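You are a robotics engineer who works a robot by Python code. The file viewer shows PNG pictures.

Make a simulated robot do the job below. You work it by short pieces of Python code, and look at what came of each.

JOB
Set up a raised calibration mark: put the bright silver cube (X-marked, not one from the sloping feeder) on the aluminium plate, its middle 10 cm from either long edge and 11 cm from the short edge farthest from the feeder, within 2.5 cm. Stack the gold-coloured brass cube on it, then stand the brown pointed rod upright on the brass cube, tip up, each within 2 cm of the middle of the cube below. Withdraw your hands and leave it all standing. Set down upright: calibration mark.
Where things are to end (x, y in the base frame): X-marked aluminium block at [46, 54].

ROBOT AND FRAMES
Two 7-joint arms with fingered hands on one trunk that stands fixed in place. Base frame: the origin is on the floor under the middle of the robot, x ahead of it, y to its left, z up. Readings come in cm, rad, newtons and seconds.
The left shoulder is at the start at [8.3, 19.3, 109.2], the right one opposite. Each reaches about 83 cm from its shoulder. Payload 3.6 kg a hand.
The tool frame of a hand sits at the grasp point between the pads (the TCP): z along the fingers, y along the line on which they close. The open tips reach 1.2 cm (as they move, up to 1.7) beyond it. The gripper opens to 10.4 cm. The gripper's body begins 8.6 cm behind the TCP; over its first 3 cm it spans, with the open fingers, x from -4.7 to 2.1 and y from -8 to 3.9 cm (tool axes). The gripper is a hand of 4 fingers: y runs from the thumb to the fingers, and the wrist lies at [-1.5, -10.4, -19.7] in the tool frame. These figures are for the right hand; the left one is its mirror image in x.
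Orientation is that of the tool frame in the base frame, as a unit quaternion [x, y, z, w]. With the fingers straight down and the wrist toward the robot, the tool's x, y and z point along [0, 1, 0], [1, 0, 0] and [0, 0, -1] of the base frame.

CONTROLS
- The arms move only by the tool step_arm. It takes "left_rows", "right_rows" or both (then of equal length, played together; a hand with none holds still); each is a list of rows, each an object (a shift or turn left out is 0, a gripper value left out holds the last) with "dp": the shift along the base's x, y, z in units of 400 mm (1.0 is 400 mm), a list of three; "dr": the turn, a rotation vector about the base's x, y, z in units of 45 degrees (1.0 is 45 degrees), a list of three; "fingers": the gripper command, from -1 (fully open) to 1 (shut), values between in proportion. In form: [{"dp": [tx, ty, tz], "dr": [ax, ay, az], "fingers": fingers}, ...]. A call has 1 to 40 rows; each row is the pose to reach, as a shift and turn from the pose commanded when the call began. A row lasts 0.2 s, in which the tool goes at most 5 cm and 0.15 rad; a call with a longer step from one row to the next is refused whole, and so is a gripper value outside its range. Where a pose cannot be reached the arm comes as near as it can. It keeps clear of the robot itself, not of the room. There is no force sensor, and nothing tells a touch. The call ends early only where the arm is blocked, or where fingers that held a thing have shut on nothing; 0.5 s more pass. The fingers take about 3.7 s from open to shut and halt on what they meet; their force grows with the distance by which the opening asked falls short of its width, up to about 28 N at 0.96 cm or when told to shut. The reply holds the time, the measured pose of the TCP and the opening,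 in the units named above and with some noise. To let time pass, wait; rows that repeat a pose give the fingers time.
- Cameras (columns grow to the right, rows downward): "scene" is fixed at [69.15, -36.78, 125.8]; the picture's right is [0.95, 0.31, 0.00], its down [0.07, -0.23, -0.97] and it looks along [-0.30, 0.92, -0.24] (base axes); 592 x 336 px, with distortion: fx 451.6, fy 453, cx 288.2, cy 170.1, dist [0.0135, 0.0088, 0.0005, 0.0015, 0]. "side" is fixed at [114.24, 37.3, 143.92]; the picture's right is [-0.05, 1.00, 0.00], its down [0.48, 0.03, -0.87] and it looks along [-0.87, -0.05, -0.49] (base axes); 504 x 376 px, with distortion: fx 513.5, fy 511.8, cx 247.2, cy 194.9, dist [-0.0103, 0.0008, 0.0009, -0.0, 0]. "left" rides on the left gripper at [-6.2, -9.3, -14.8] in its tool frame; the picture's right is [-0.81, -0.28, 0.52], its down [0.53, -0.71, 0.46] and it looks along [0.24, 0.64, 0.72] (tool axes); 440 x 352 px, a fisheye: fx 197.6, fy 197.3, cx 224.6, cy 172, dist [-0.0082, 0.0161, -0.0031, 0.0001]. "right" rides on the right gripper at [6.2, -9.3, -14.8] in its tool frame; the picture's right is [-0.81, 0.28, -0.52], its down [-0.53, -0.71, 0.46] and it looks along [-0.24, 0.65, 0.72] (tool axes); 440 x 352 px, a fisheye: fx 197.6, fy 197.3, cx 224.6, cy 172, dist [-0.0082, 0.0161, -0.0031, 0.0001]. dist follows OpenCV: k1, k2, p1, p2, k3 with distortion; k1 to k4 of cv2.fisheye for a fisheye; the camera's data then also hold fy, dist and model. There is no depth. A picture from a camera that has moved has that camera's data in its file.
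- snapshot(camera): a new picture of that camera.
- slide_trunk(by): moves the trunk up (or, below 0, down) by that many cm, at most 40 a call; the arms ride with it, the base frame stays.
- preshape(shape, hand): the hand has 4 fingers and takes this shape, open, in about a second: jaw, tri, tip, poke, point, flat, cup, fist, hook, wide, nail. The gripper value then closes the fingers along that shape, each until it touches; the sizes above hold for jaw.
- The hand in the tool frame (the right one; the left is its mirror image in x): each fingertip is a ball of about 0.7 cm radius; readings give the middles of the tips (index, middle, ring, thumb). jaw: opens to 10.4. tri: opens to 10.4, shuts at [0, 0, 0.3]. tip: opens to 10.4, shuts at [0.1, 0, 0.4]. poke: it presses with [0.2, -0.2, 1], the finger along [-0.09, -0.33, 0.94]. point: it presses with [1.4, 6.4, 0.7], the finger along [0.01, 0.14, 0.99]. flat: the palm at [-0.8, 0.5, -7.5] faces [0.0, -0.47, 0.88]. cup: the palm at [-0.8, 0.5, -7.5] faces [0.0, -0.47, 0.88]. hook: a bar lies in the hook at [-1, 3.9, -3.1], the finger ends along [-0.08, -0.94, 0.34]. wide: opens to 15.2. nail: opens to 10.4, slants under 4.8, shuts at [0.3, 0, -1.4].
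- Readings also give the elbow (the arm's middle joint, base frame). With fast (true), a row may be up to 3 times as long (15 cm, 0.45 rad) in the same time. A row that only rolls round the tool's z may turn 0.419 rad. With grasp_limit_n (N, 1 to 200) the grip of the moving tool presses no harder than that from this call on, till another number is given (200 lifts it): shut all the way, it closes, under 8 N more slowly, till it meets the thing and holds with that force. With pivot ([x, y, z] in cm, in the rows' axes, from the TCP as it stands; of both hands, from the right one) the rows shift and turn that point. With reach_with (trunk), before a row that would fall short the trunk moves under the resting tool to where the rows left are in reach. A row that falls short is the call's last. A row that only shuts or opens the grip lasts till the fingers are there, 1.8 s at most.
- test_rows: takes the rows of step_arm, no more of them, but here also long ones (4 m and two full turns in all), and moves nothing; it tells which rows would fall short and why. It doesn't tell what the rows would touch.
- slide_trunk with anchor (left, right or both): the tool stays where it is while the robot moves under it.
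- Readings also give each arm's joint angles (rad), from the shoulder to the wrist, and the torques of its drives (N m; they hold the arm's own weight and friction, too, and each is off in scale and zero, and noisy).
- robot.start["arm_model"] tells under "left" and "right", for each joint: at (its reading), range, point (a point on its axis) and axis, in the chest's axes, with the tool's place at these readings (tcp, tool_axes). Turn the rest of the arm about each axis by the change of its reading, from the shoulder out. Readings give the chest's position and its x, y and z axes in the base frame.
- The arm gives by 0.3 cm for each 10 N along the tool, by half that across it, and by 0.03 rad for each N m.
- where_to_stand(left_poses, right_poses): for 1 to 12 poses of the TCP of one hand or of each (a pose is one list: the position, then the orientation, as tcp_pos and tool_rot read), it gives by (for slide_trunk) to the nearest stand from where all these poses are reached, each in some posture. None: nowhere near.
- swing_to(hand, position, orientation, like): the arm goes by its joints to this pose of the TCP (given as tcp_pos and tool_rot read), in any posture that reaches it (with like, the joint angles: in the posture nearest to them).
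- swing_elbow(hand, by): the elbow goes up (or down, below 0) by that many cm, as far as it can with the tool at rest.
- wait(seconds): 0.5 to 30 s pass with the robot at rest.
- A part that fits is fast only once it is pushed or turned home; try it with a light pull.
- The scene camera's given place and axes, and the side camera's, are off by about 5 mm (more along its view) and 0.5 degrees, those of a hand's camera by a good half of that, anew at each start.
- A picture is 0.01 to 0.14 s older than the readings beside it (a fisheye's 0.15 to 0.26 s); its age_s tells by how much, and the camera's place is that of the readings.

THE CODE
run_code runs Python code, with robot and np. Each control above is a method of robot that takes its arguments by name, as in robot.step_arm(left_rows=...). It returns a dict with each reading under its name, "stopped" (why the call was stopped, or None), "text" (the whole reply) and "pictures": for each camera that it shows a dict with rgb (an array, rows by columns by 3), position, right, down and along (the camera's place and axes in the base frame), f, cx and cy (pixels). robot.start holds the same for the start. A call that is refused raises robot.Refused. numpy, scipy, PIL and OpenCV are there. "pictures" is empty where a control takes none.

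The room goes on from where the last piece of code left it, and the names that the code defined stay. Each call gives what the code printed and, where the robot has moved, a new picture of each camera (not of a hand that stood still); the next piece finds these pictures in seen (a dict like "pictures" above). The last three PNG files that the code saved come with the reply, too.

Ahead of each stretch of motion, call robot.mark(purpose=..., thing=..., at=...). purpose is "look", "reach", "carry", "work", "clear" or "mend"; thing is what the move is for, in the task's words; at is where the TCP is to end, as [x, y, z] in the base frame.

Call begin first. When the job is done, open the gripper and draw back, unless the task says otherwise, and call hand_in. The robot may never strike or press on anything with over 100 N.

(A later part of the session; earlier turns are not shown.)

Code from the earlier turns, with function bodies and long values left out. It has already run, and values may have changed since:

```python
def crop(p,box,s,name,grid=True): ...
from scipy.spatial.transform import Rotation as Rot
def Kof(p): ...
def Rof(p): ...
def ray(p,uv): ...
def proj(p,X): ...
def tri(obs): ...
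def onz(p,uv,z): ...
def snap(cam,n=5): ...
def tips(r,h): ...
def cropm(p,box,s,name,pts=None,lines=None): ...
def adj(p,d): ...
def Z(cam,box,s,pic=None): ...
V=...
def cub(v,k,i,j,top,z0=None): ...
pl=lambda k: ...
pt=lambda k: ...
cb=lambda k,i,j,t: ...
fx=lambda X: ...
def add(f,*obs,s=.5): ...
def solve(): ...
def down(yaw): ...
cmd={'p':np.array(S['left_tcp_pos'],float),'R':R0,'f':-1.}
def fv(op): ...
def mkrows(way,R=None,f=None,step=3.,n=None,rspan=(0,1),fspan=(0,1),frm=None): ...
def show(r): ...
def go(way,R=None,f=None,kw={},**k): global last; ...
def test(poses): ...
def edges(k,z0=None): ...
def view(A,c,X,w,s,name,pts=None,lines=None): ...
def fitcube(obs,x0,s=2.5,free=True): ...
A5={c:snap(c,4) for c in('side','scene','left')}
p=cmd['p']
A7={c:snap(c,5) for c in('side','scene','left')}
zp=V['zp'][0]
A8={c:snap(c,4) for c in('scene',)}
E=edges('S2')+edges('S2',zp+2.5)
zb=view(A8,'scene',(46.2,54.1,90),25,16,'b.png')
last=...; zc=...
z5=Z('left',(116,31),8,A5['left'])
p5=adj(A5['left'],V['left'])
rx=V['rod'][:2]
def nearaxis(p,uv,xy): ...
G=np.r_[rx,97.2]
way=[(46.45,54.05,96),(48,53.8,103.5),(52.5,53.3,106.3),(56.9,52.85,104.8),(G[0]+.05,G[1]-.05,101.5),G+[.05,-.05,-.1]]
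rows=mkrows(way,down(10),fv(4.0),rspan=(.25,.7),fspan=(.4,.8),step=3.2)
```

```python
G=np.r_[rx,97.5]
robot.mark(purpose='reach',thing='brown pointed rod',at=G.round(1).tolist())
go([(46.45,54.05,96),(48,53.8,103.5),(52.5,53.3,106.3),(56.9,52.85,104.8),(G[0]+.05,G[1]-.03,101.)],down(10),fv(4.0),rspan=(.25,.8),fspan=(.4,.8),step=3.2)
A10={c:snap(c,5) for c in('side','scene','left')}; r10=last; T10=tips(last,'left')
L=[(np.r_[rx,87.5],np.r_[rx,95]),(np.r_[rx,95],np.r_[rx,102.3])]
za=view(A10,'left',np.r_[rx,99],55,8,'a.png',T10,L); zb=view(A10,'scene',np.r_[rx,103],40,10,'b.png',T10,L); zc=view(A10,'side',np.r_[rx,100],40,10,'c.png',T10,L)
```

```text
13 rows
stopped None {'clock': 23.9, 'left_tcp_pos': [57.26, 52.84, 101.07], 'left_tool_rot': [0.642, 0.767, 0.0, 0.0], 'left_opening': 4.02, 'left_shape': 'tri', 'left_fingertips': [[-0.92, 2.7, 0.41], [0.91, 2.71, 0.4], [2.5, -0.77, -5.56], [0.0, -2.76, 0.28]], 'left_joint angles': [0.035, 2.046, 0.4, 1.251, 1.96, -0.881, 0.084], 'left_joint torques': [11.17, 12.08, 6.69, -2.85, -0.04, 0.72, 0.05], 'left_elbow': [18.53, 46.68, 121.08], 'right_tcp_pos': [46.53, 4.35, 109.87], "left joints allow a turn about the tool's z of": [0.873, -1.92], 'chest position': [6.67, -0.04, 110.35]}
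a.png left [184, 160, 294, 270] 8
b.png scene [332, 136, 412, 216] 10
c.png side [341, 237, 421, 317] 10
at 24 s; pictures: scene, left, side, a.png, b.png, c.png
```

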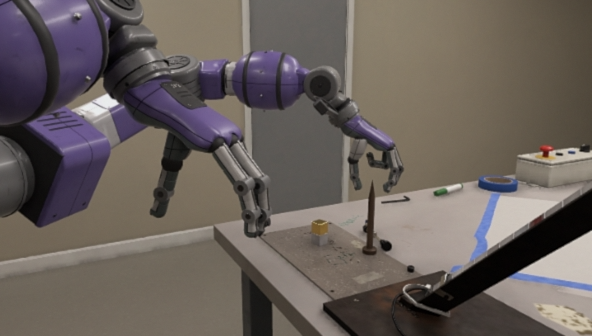

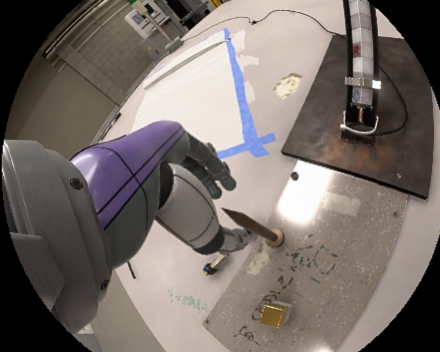

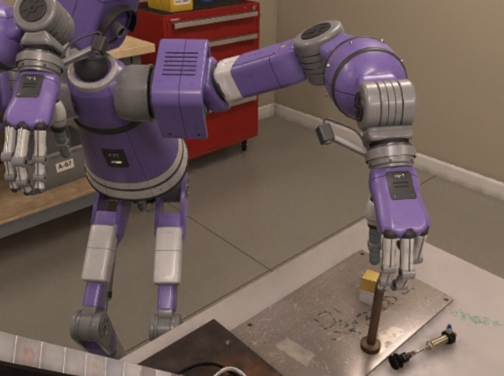

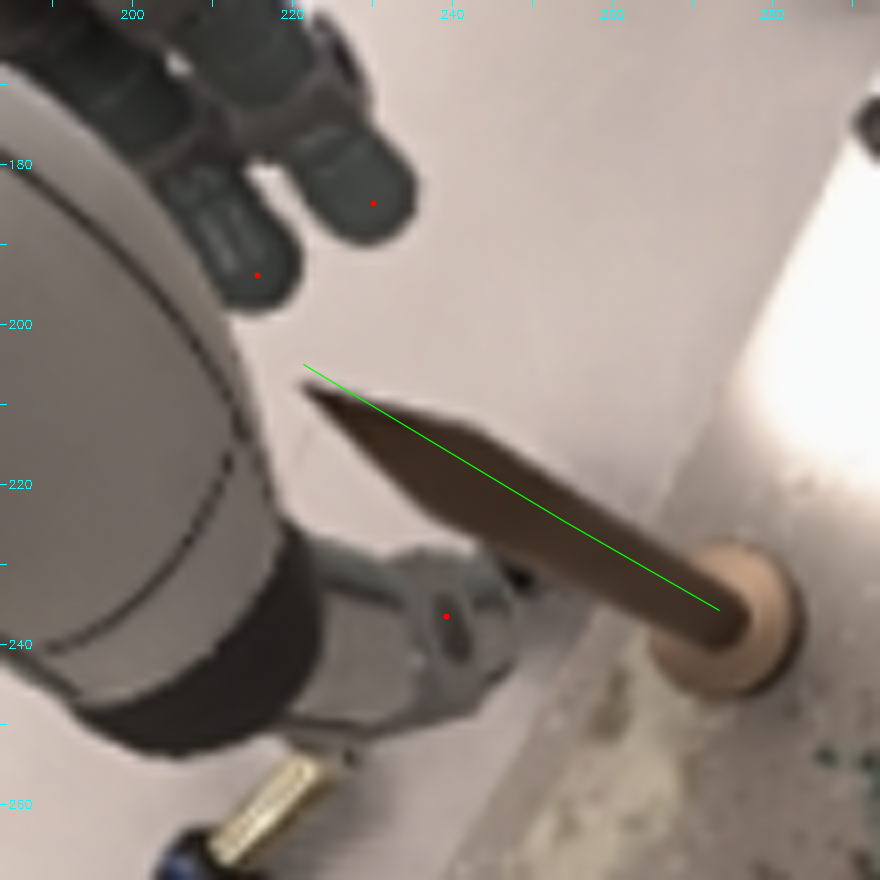

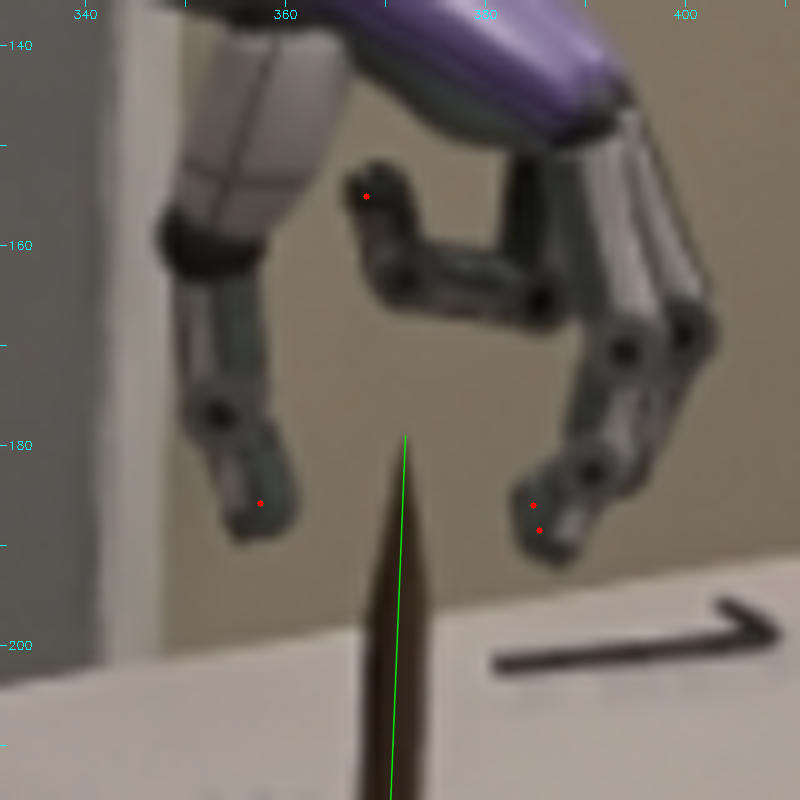

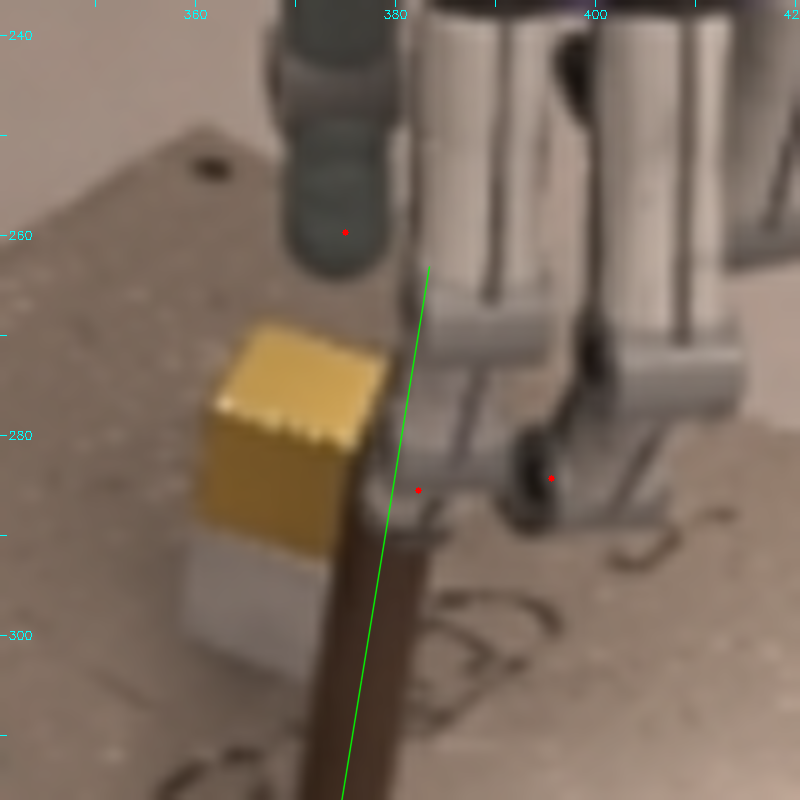

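```python
robot.mark(purpose='reach',thing='brown pointed rod',at=[57.2,53.0,97.5])
go([cmd['p']+np.array([-.1,.13,-3.55])],f=fv(2.6),n=4)
A11={c:snap(c,5) for c in('side','scene','left')}; r11=last; T11=tips(last,'left')
za=view(A11,'left',np.r_[rx,97],55,8,'a.png',T11,L); zb=view(A11,'scene',np.r_[rx,100],40,10,'b.png',T11,L); zc=view(A11,'side',np.r_[rx,97],40,10,'c.png',T11,L)
```

```text
4 rows
stopped None {'clock': 25.2, 'left_tcp_pos': [57.15, 52.98, 97.56], 'left_tool_rot': [0.641, 0.768, 0.0, 0.0], 'left_opening': 2.9, 'left_shape': 'tri', 'left_fingertips': [[-0.89, 1.99, 0.38], [0.75, 1.98, 0.3], [2.5, -0.77, -5.56], [0.0, -1.91, 0.25]], 'left_joint angles': [-0.002, 2.009, 0.379, 1.292, 1.923, -0.805, 0.108], 'left_joint torques': [11.43, 11.51, 6.77, -2.63, 0.03, 0.59, 0.04], 'left_elbow': [18.62, 47.15, 119.35], 'right_tcp_pos': [46.52, 4.35, 109.88], "left joints allow a turn about the tool's z of": [0.873, -1.92], 'chest position': [6.66, -0.04, 110.35]}
a.png left [177, 155, 287, 265] 8
b.png scene [332, 150, 412, 230] 10
c.png side [338, 254, 418, 334] 10
at 25 s; pictures: scene, left, side, a.png, b.png, c.png
```

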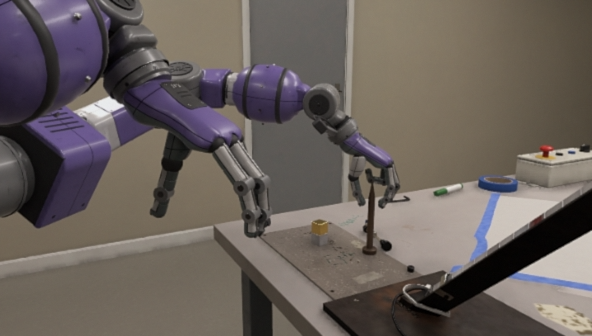

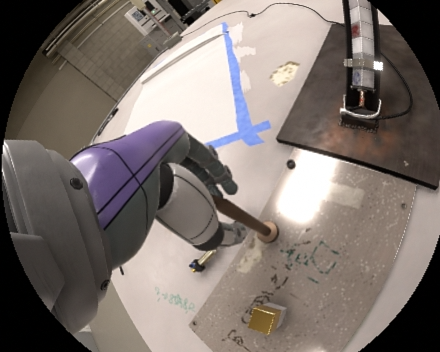

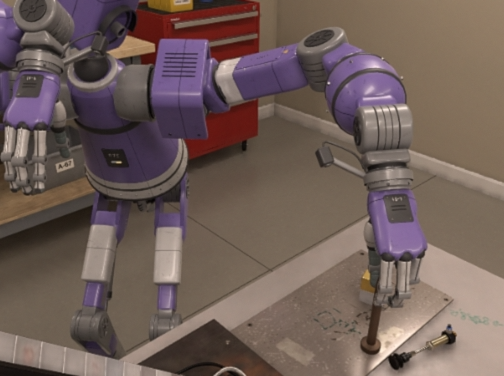

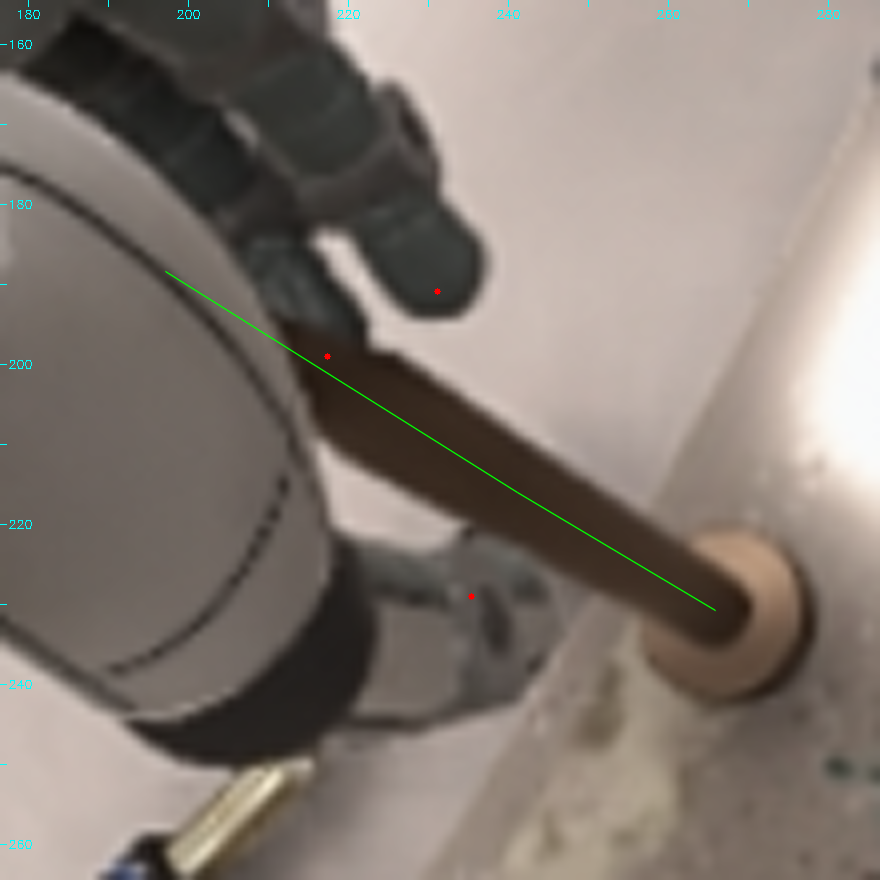

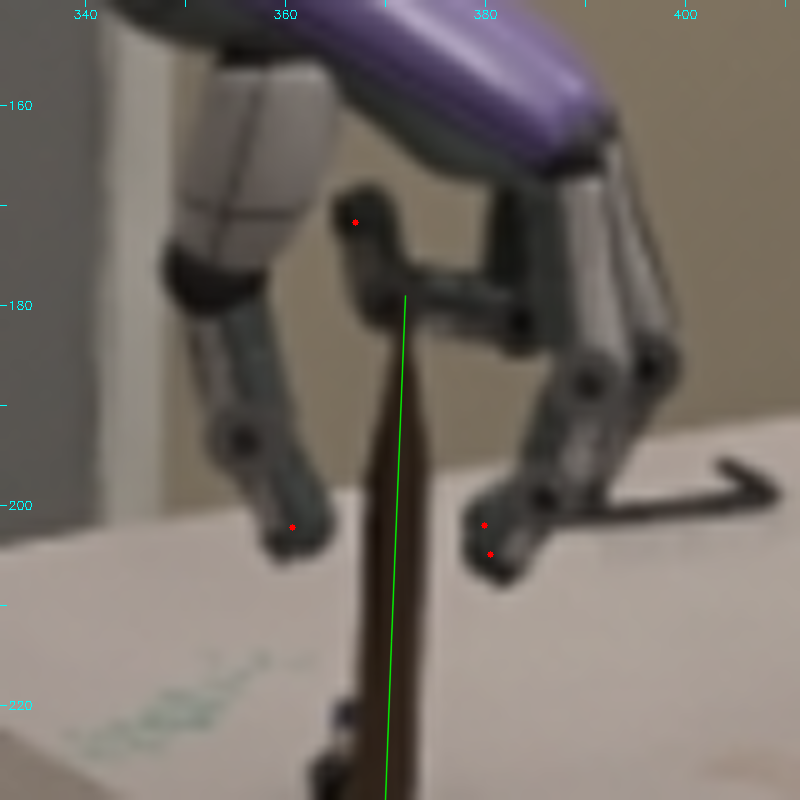

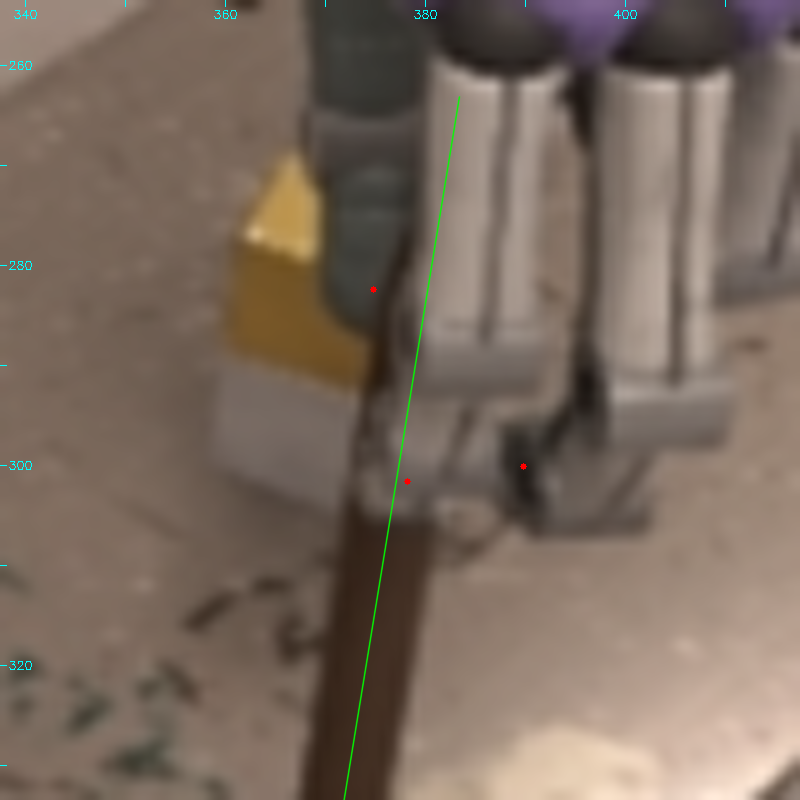

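```python
last=robot.step_arm(left_rows=[{'fingers':1}],grasp_limit_n=7); cmd['f']=1; show(last)
A12={c:snap(c,5) for c in('side','scene','left')}; r12=last; T12=tips(last,'left')
za=view(A12,'left',np.r_[rx,97],55,8,'a.png',T12,L); zb=view(A12,'scene',np.r_[rx,95],50,9,'b.png',T12,L); zc=view(A12,'side',np.r_[rx,93],45,10,'c.png',T12,L)
```

```text
stopped None {'clock': 26.9, 'left_tcp_pos': [57.15, 52.94, 97.54], 'left_tool_rot': [0.641, 0.768, 0.0, 0.0], 'left_opening': 0.46, 'left_shape': 'tri', 'left_fingertips': [[-0.85, 0.8, 0.55], [0.83, 0.83, 0.36], [2.51, -0.69, -6.04], [0.01, -1.19, 0.26]], 'left_joint angles': [-0.002, 2.009, 0.377, 1.293, 1.922, -0.805, 0.11], 'left_joint torques': [11.17, 12.11, 6.81, -3.04, 0.0, 0.44, 0.0], 'left_elbow': [18.62, 47.15, 119.35], 'right_tcp_pos': [46.53, 4.35, 109.87], "left joints allow a turn about the tool's z of": [0.873, -1.92], 'chest position': [6.66, -0.04, 110.35]}
a.png left [176, 155, 286, 265] 8
b.png scene [321, 164, 421, 264] 9
c.png side [330, 270, 420, 360] 10
at 27 s; pictures: scene, left, side, a.png, b.png, c.png
```

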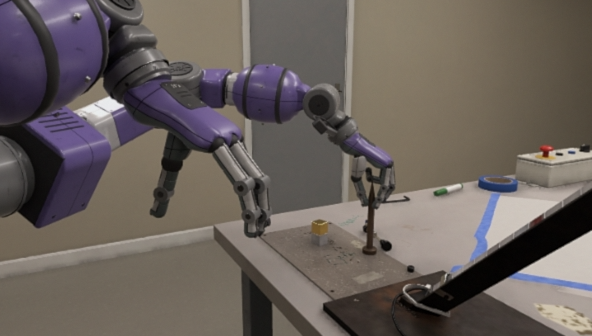

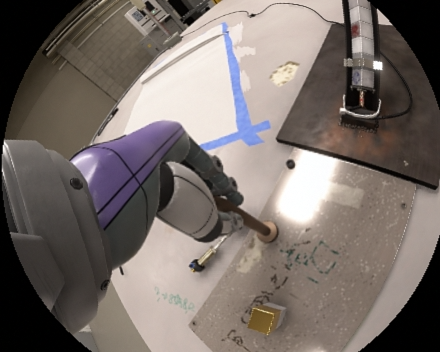

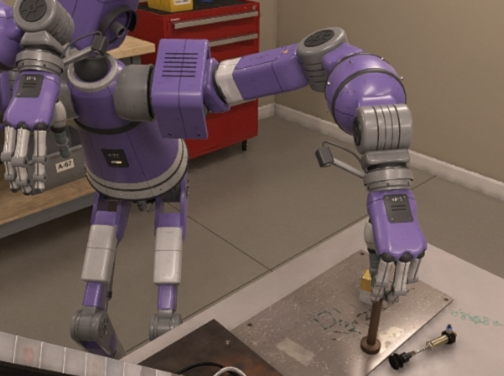

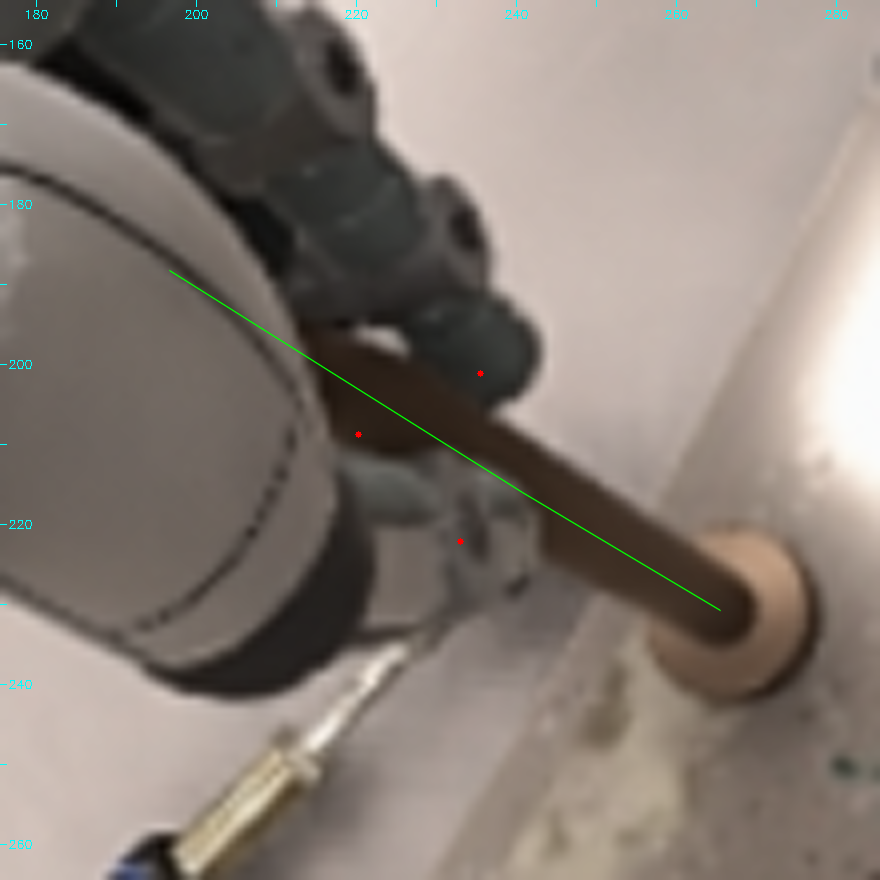

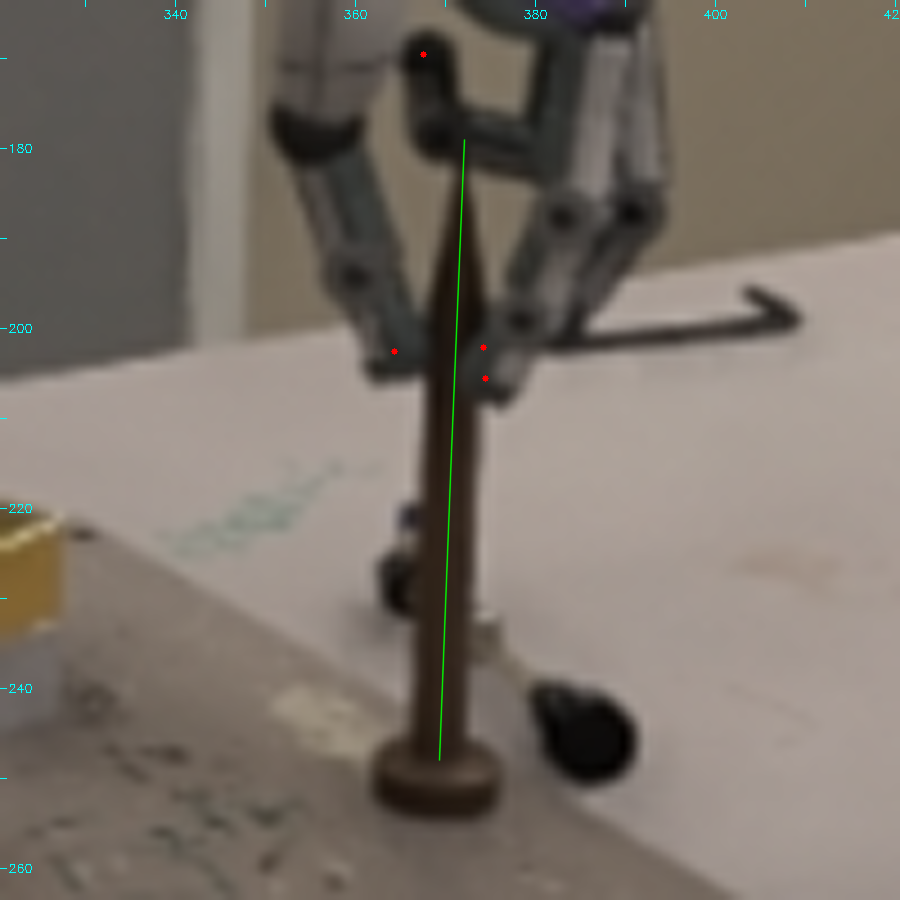

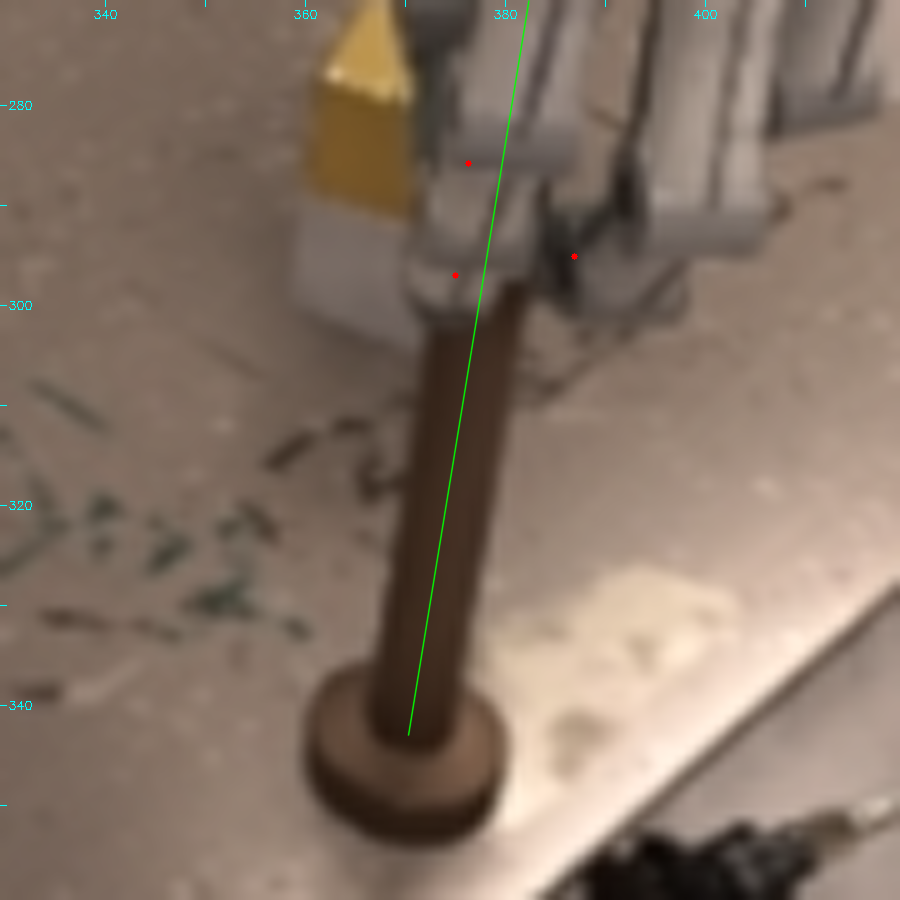

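```python
robot.mark(purpose='carry',thing='brown pointed rod',at=[46.25,54.25,102.5])
p=cmd['p'].copy(); print(p)
go([p+[-.05,0,3],p+[-1.2,.15,6.2],p+[-4,.5,7.5]],n=7)
A13={c:snap(c,5) for c in('side','scene','left')}; r13=last
dd=np.array(last['left_tcp_pos'])-r12['left_tcp_pos']; L2=[(a+dd,b+dd) for a,b in L]
za=view(A13,'left',np.r_[rx,97]+dd,55,8,'a.png',None,L2); zb=view(A13,'scene',np.r_[rx,95]+dd,50,9,'b.png',None,L2); zc=view(A13,'side',np.r_[rx,93]+dd,45,10,'c.png',None,L2)
```

```text
[57.28686951 52.93557319 97.45      ]
7 rows
stopped None {'clock': 28.8, 'left_tcp_pos': [53.15, 53.45, 104.98], 'left_tool_rot': [0.641, 0.768, 0.0, 0.0], 'left_opening': 0.36, 'left_shape': 'tri', 'left_fingertips': [[-0.82, 0.78, 0.47], [0.95, 0.83, 0.35], [2.54, -0.39, -6.59], [0.1, -1.18, 0.32]], 'left_joint angles': [0.291, 1.953, 0.342, 1.344, 1.857, -1.04, 0.105], 'left_joint torques': [9.64, 14.87, 8.26, -2.78, 0.13, 0.77, -0.01], 'left_elbow': [14.46, 47.84, 120.54], 'right_tcp_pos': [46.54, 4.35, 109.86], "left joints allow a turn about the tool's z of": [0.873, -2.094], 'chest position': [6.67, -0.03, 110.35]}
a.png left [176, 155, 286, 265] 8
b.png scene [303, 126, 403, 226] 9
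c.png side [335, 212, 425, 302] 10
at 29 s; pictures: scene, left, side, a.png, b.png, c.png
```

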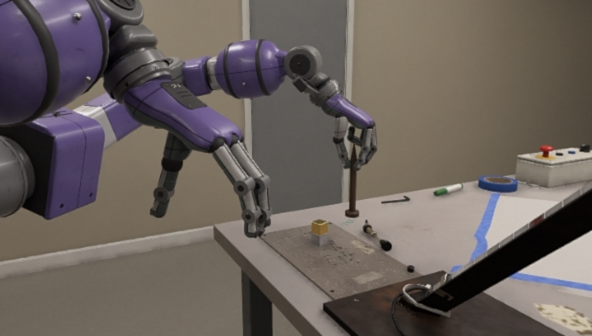

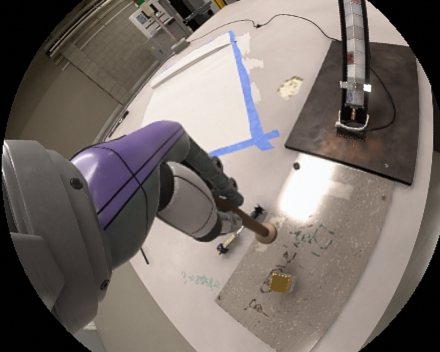

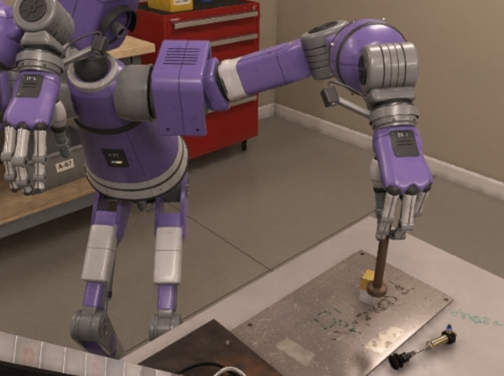

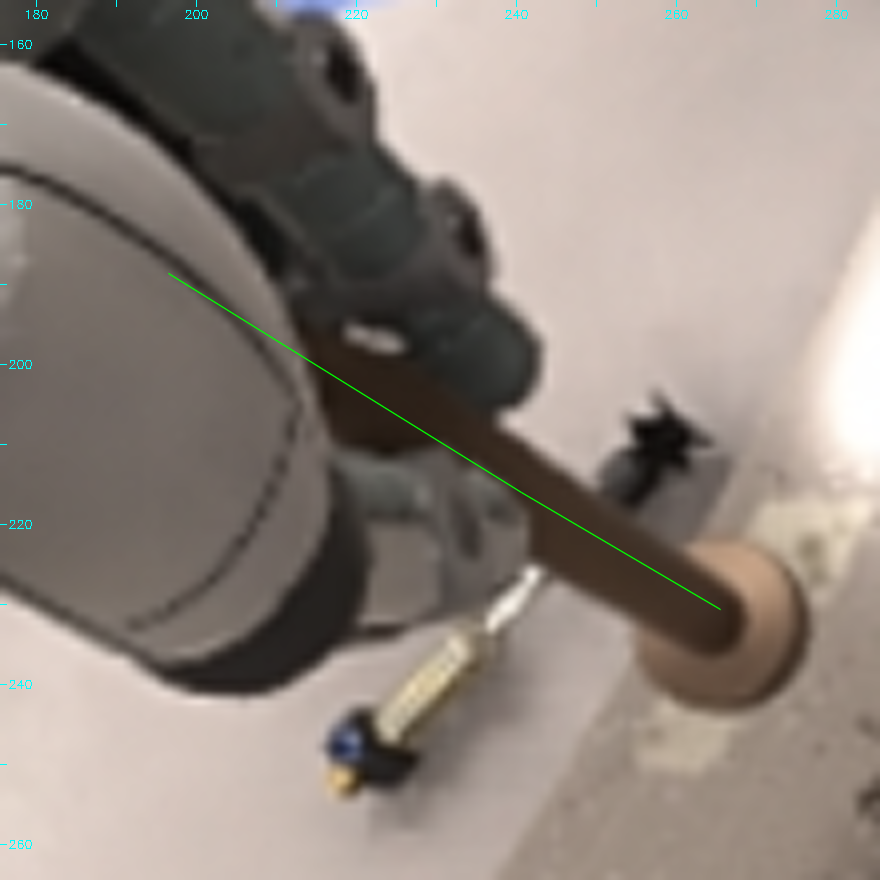

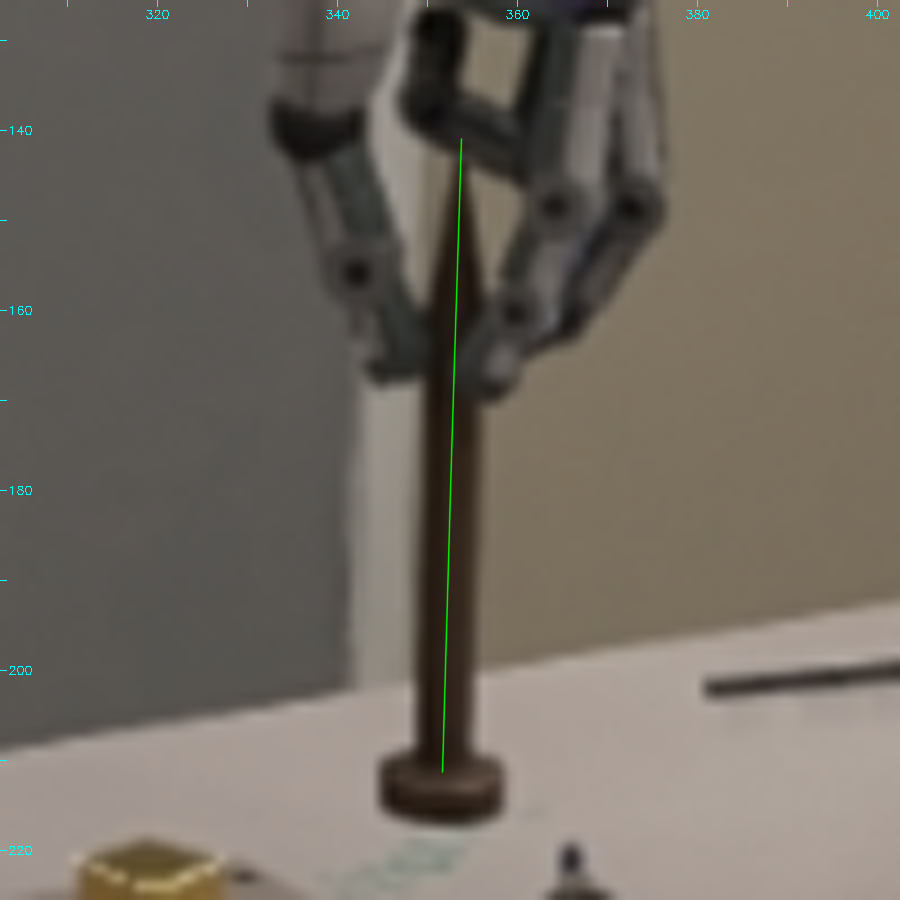

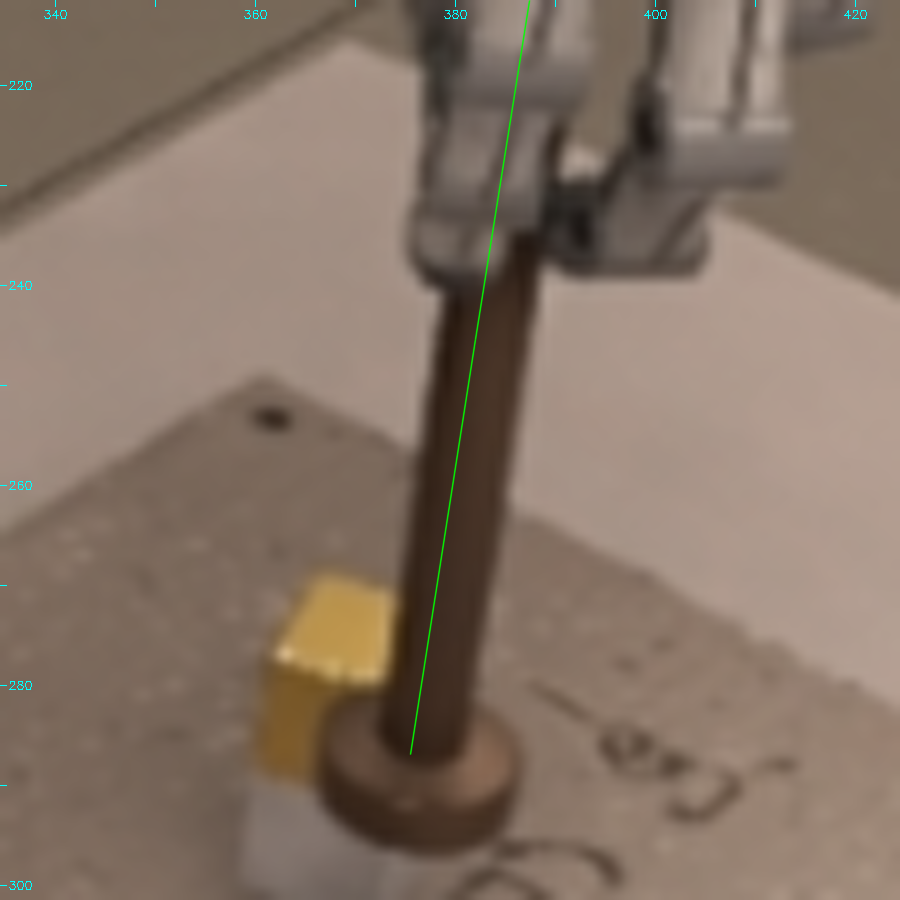

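```python
def tri2(*obs): return tri([(adj(p,V[c]),uv) for c,p,uv in obs])
z10=Z('side',(341,237),10,A10['side'])
BT,e=tri2(z10(303,382),zb(150,864)); print('brass top',BT,e)
F,e=tri2(zc(421,750),zb(441,772)); print('foot top',F,e)
z12c=Z('side',(330,270),10,A12['side']); z12b=Z('scene',(321,164),9,A12['scene'])
F0,e=tri2(z12c(407,734),z12b(437,763)); print('foot top before',F0,e)
hf=F0[2]-zp
d=BT+[0,0,hf]-F; print(d)
p=cmd['p'].copy()
go([p+[d[0]*.65,d[1]*.65,-.2],p+d+[0,0,.9]],n=6)
A14={c:snap(c,6) for c in('side','scene','left')}; r14=last
L3=[(BT,BT+[0,0,8]),(BT+[0,0,8],BT+[0,0,15.7])]
za=view(A14,'left',BT+[0,0,2],35,12,'a.png',None,L3); zb=view(A14,'scene',BT+[0,0,5],50,9,'b.png',None,L3); zc=view(A14,'side',BT+[0,0,3],45,10,'c.png',None,L3)
```

```text
brass top [46.22 54.17 91.65] [array([-0. ,  0.2]), array([-0.1, -0.1])]
foot top [53.27 53.52 94.91] [array([-0.1,  0.3]), array([-0.1, -0.2])]
foot top before [57.28 52.84 87.44] [array([-0. ,  0.1]), array([-0.1, -0.1])]
[-7.05        0.65       -2.42898966]
6 rows
stopped None {'clock': 30.5, 'left_tcp_pos': [46.16, 54.07, 103.6], 'left_tool_rot': [0.644, 0.765, -0.001, 0.0], 'left_opening': 0.29, 'left_shape': 'tri', 'left_fingertips': [[-0.88, 0.78, 0.53], [0.86, 0.9, 0.39], [2.54, -0.39, -6.59], [0.15, -1.14, 0.33]], 'left_joint angles': [0.937, 1.405, 0.291, 1.593, 1.311, -1.581, 0.11], 'left_joint torques': [7.27, 13.86, 7.08, 1.75, -0.07, 0.87, -0.03], 'left_elbow': [12.6, 50.14, 106.62], 'right_tcp_pos': [46.6, 4.35, 109.77], "left joints allow a turn about the tool's z of": [1.222, -2.793], 'chest position': [6.65, 0.04, 110.42]}
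a.png left [229, 196, 299, 266] 12
b.png scene [269, 149, 369, 249] 9
c.png side [328, 215, 418, 305] 10
at 30 s; pictures: scene, left, side, a.png, b.png, c.png
```

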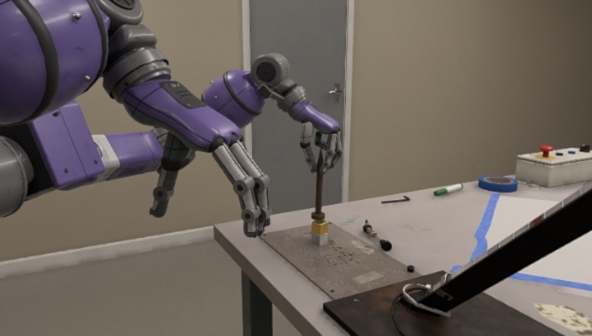

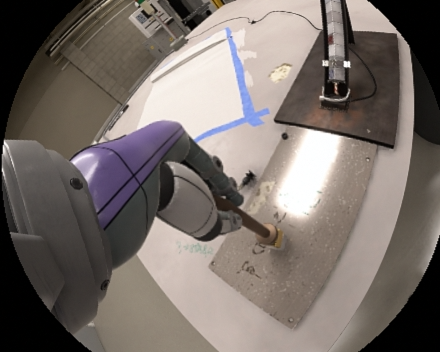

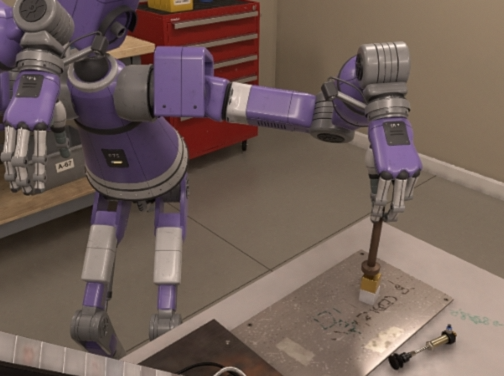

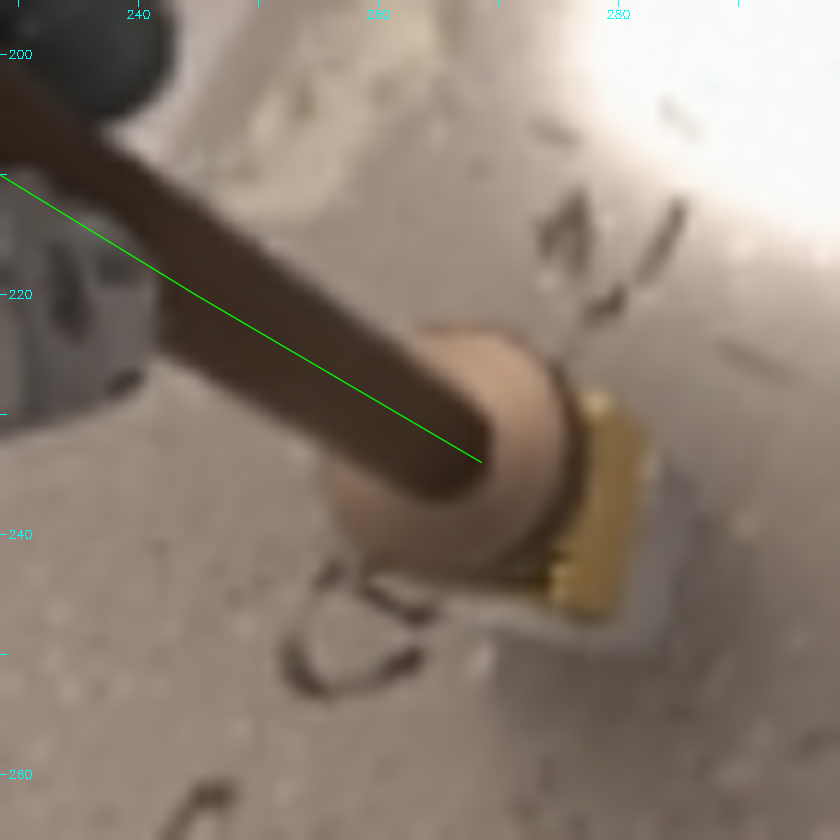

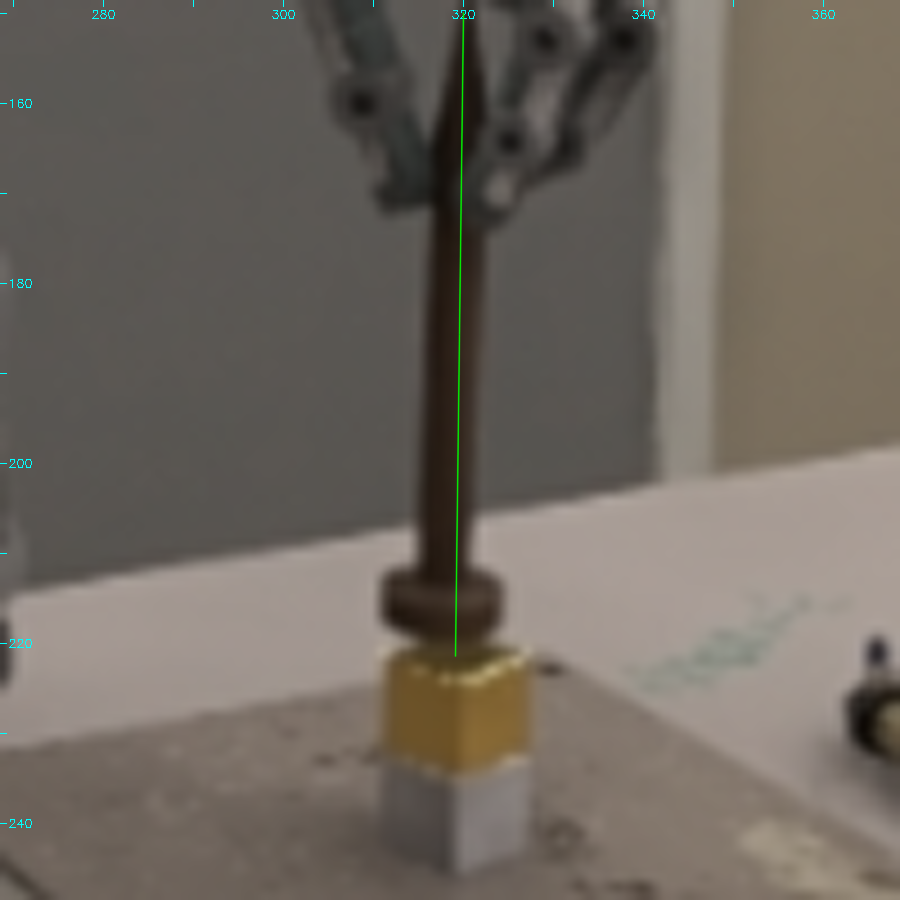

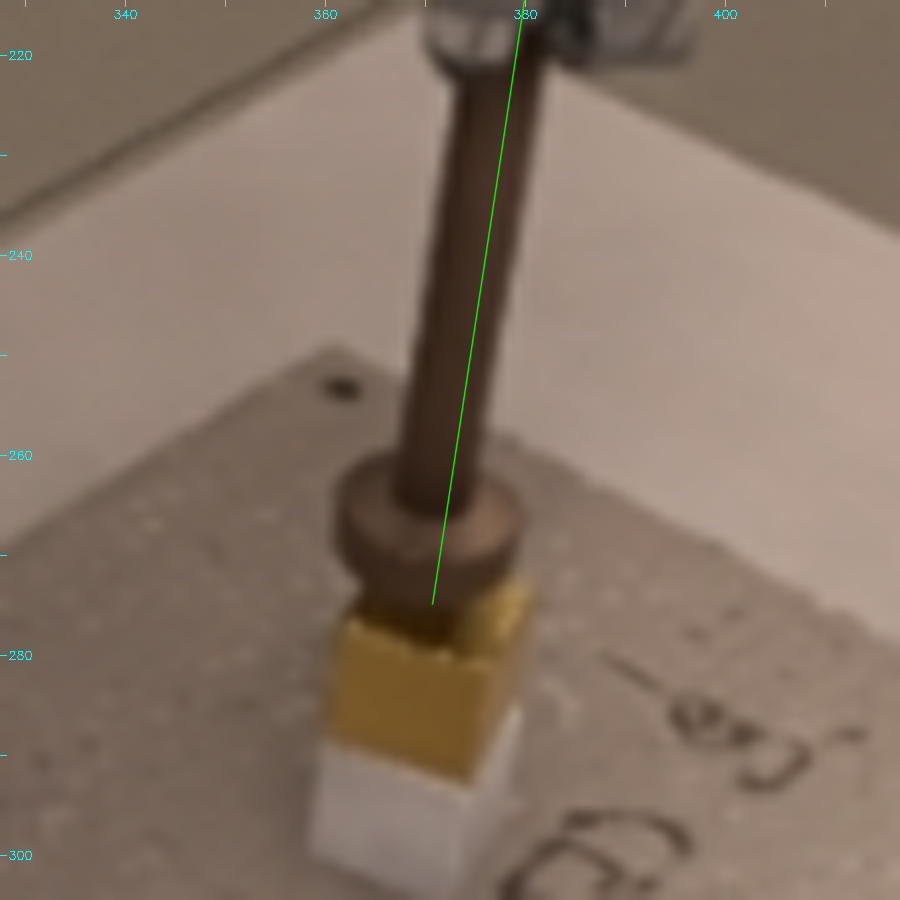

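```python
F,e=tri2(zc(431,503),zb(442,586)); print('foot top',F,e,BT+[0,0,hf]-F)
robot.mark(purpose='carry',thing='brown pointed rod',at=[46.2,54.25,102.55])
go([cmd['p']+[.04,.2,-1.03]],R=Rot.from_euler('y',-1.3,degrees=True)*cmd['R'],n=4)
A15={c:snap(c,6) for c in('side','scene','left')}; r15=last
za=view(A15,'left',BT+[0,0,2],35,12,'a.png',None,L3); zb=view(A15,'scene',BT+[0,0,5],50,9,'b.png',None,L3); zc=view(A15,'side',BT+[0,0,3],45,10,'c.png',None,L3)
```

```text
foot top [45.91 53.98 93.46] [array([-0. ,  0.1]), array([-0. , -0.1])] [ 0.31        0.19       -0.97898966]
4 rows
stopped None {'clock': 31.8, 'left_tcp_pos': [46.26, 54.36, 102.63], 'left_tool_rot': [0.642, 0.766, 0.005, 0.009], 'left_opening': 0.29, 'left_shape': 'tri', 'left_fingertips': [[-0.88, 0.78, 0.53], [0.86, 0.9, 0.39], [2.54, -0.39, -6.59], [0.15, -1.14, 0.33]], 'left_joint angles': [0.887, 1.342, 0.38, 1.609, 1.253, -1.595, 0.094], 'left_joint torques': [6.41, 13.89, 5.69, 1.44, 0.04, 0.52, -0.02], 'left_elbow': [12.82, 49.97, 104.22], 'right_tcp_pos': [46.52, 4.41, 109.72], "left joints allow a turn about the tool's z of": [1.222, -2.793], 'chest position': [6.65, 0.02, 110.42]}
a.png left [229, 196, 299, 266] 12
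b.png scene [269, 149, 369, 249] 9
c.png side [328, 215, 418, 305] 10
at 32 s; pictures: scene, left, side, a.png, b.png, c.png
```

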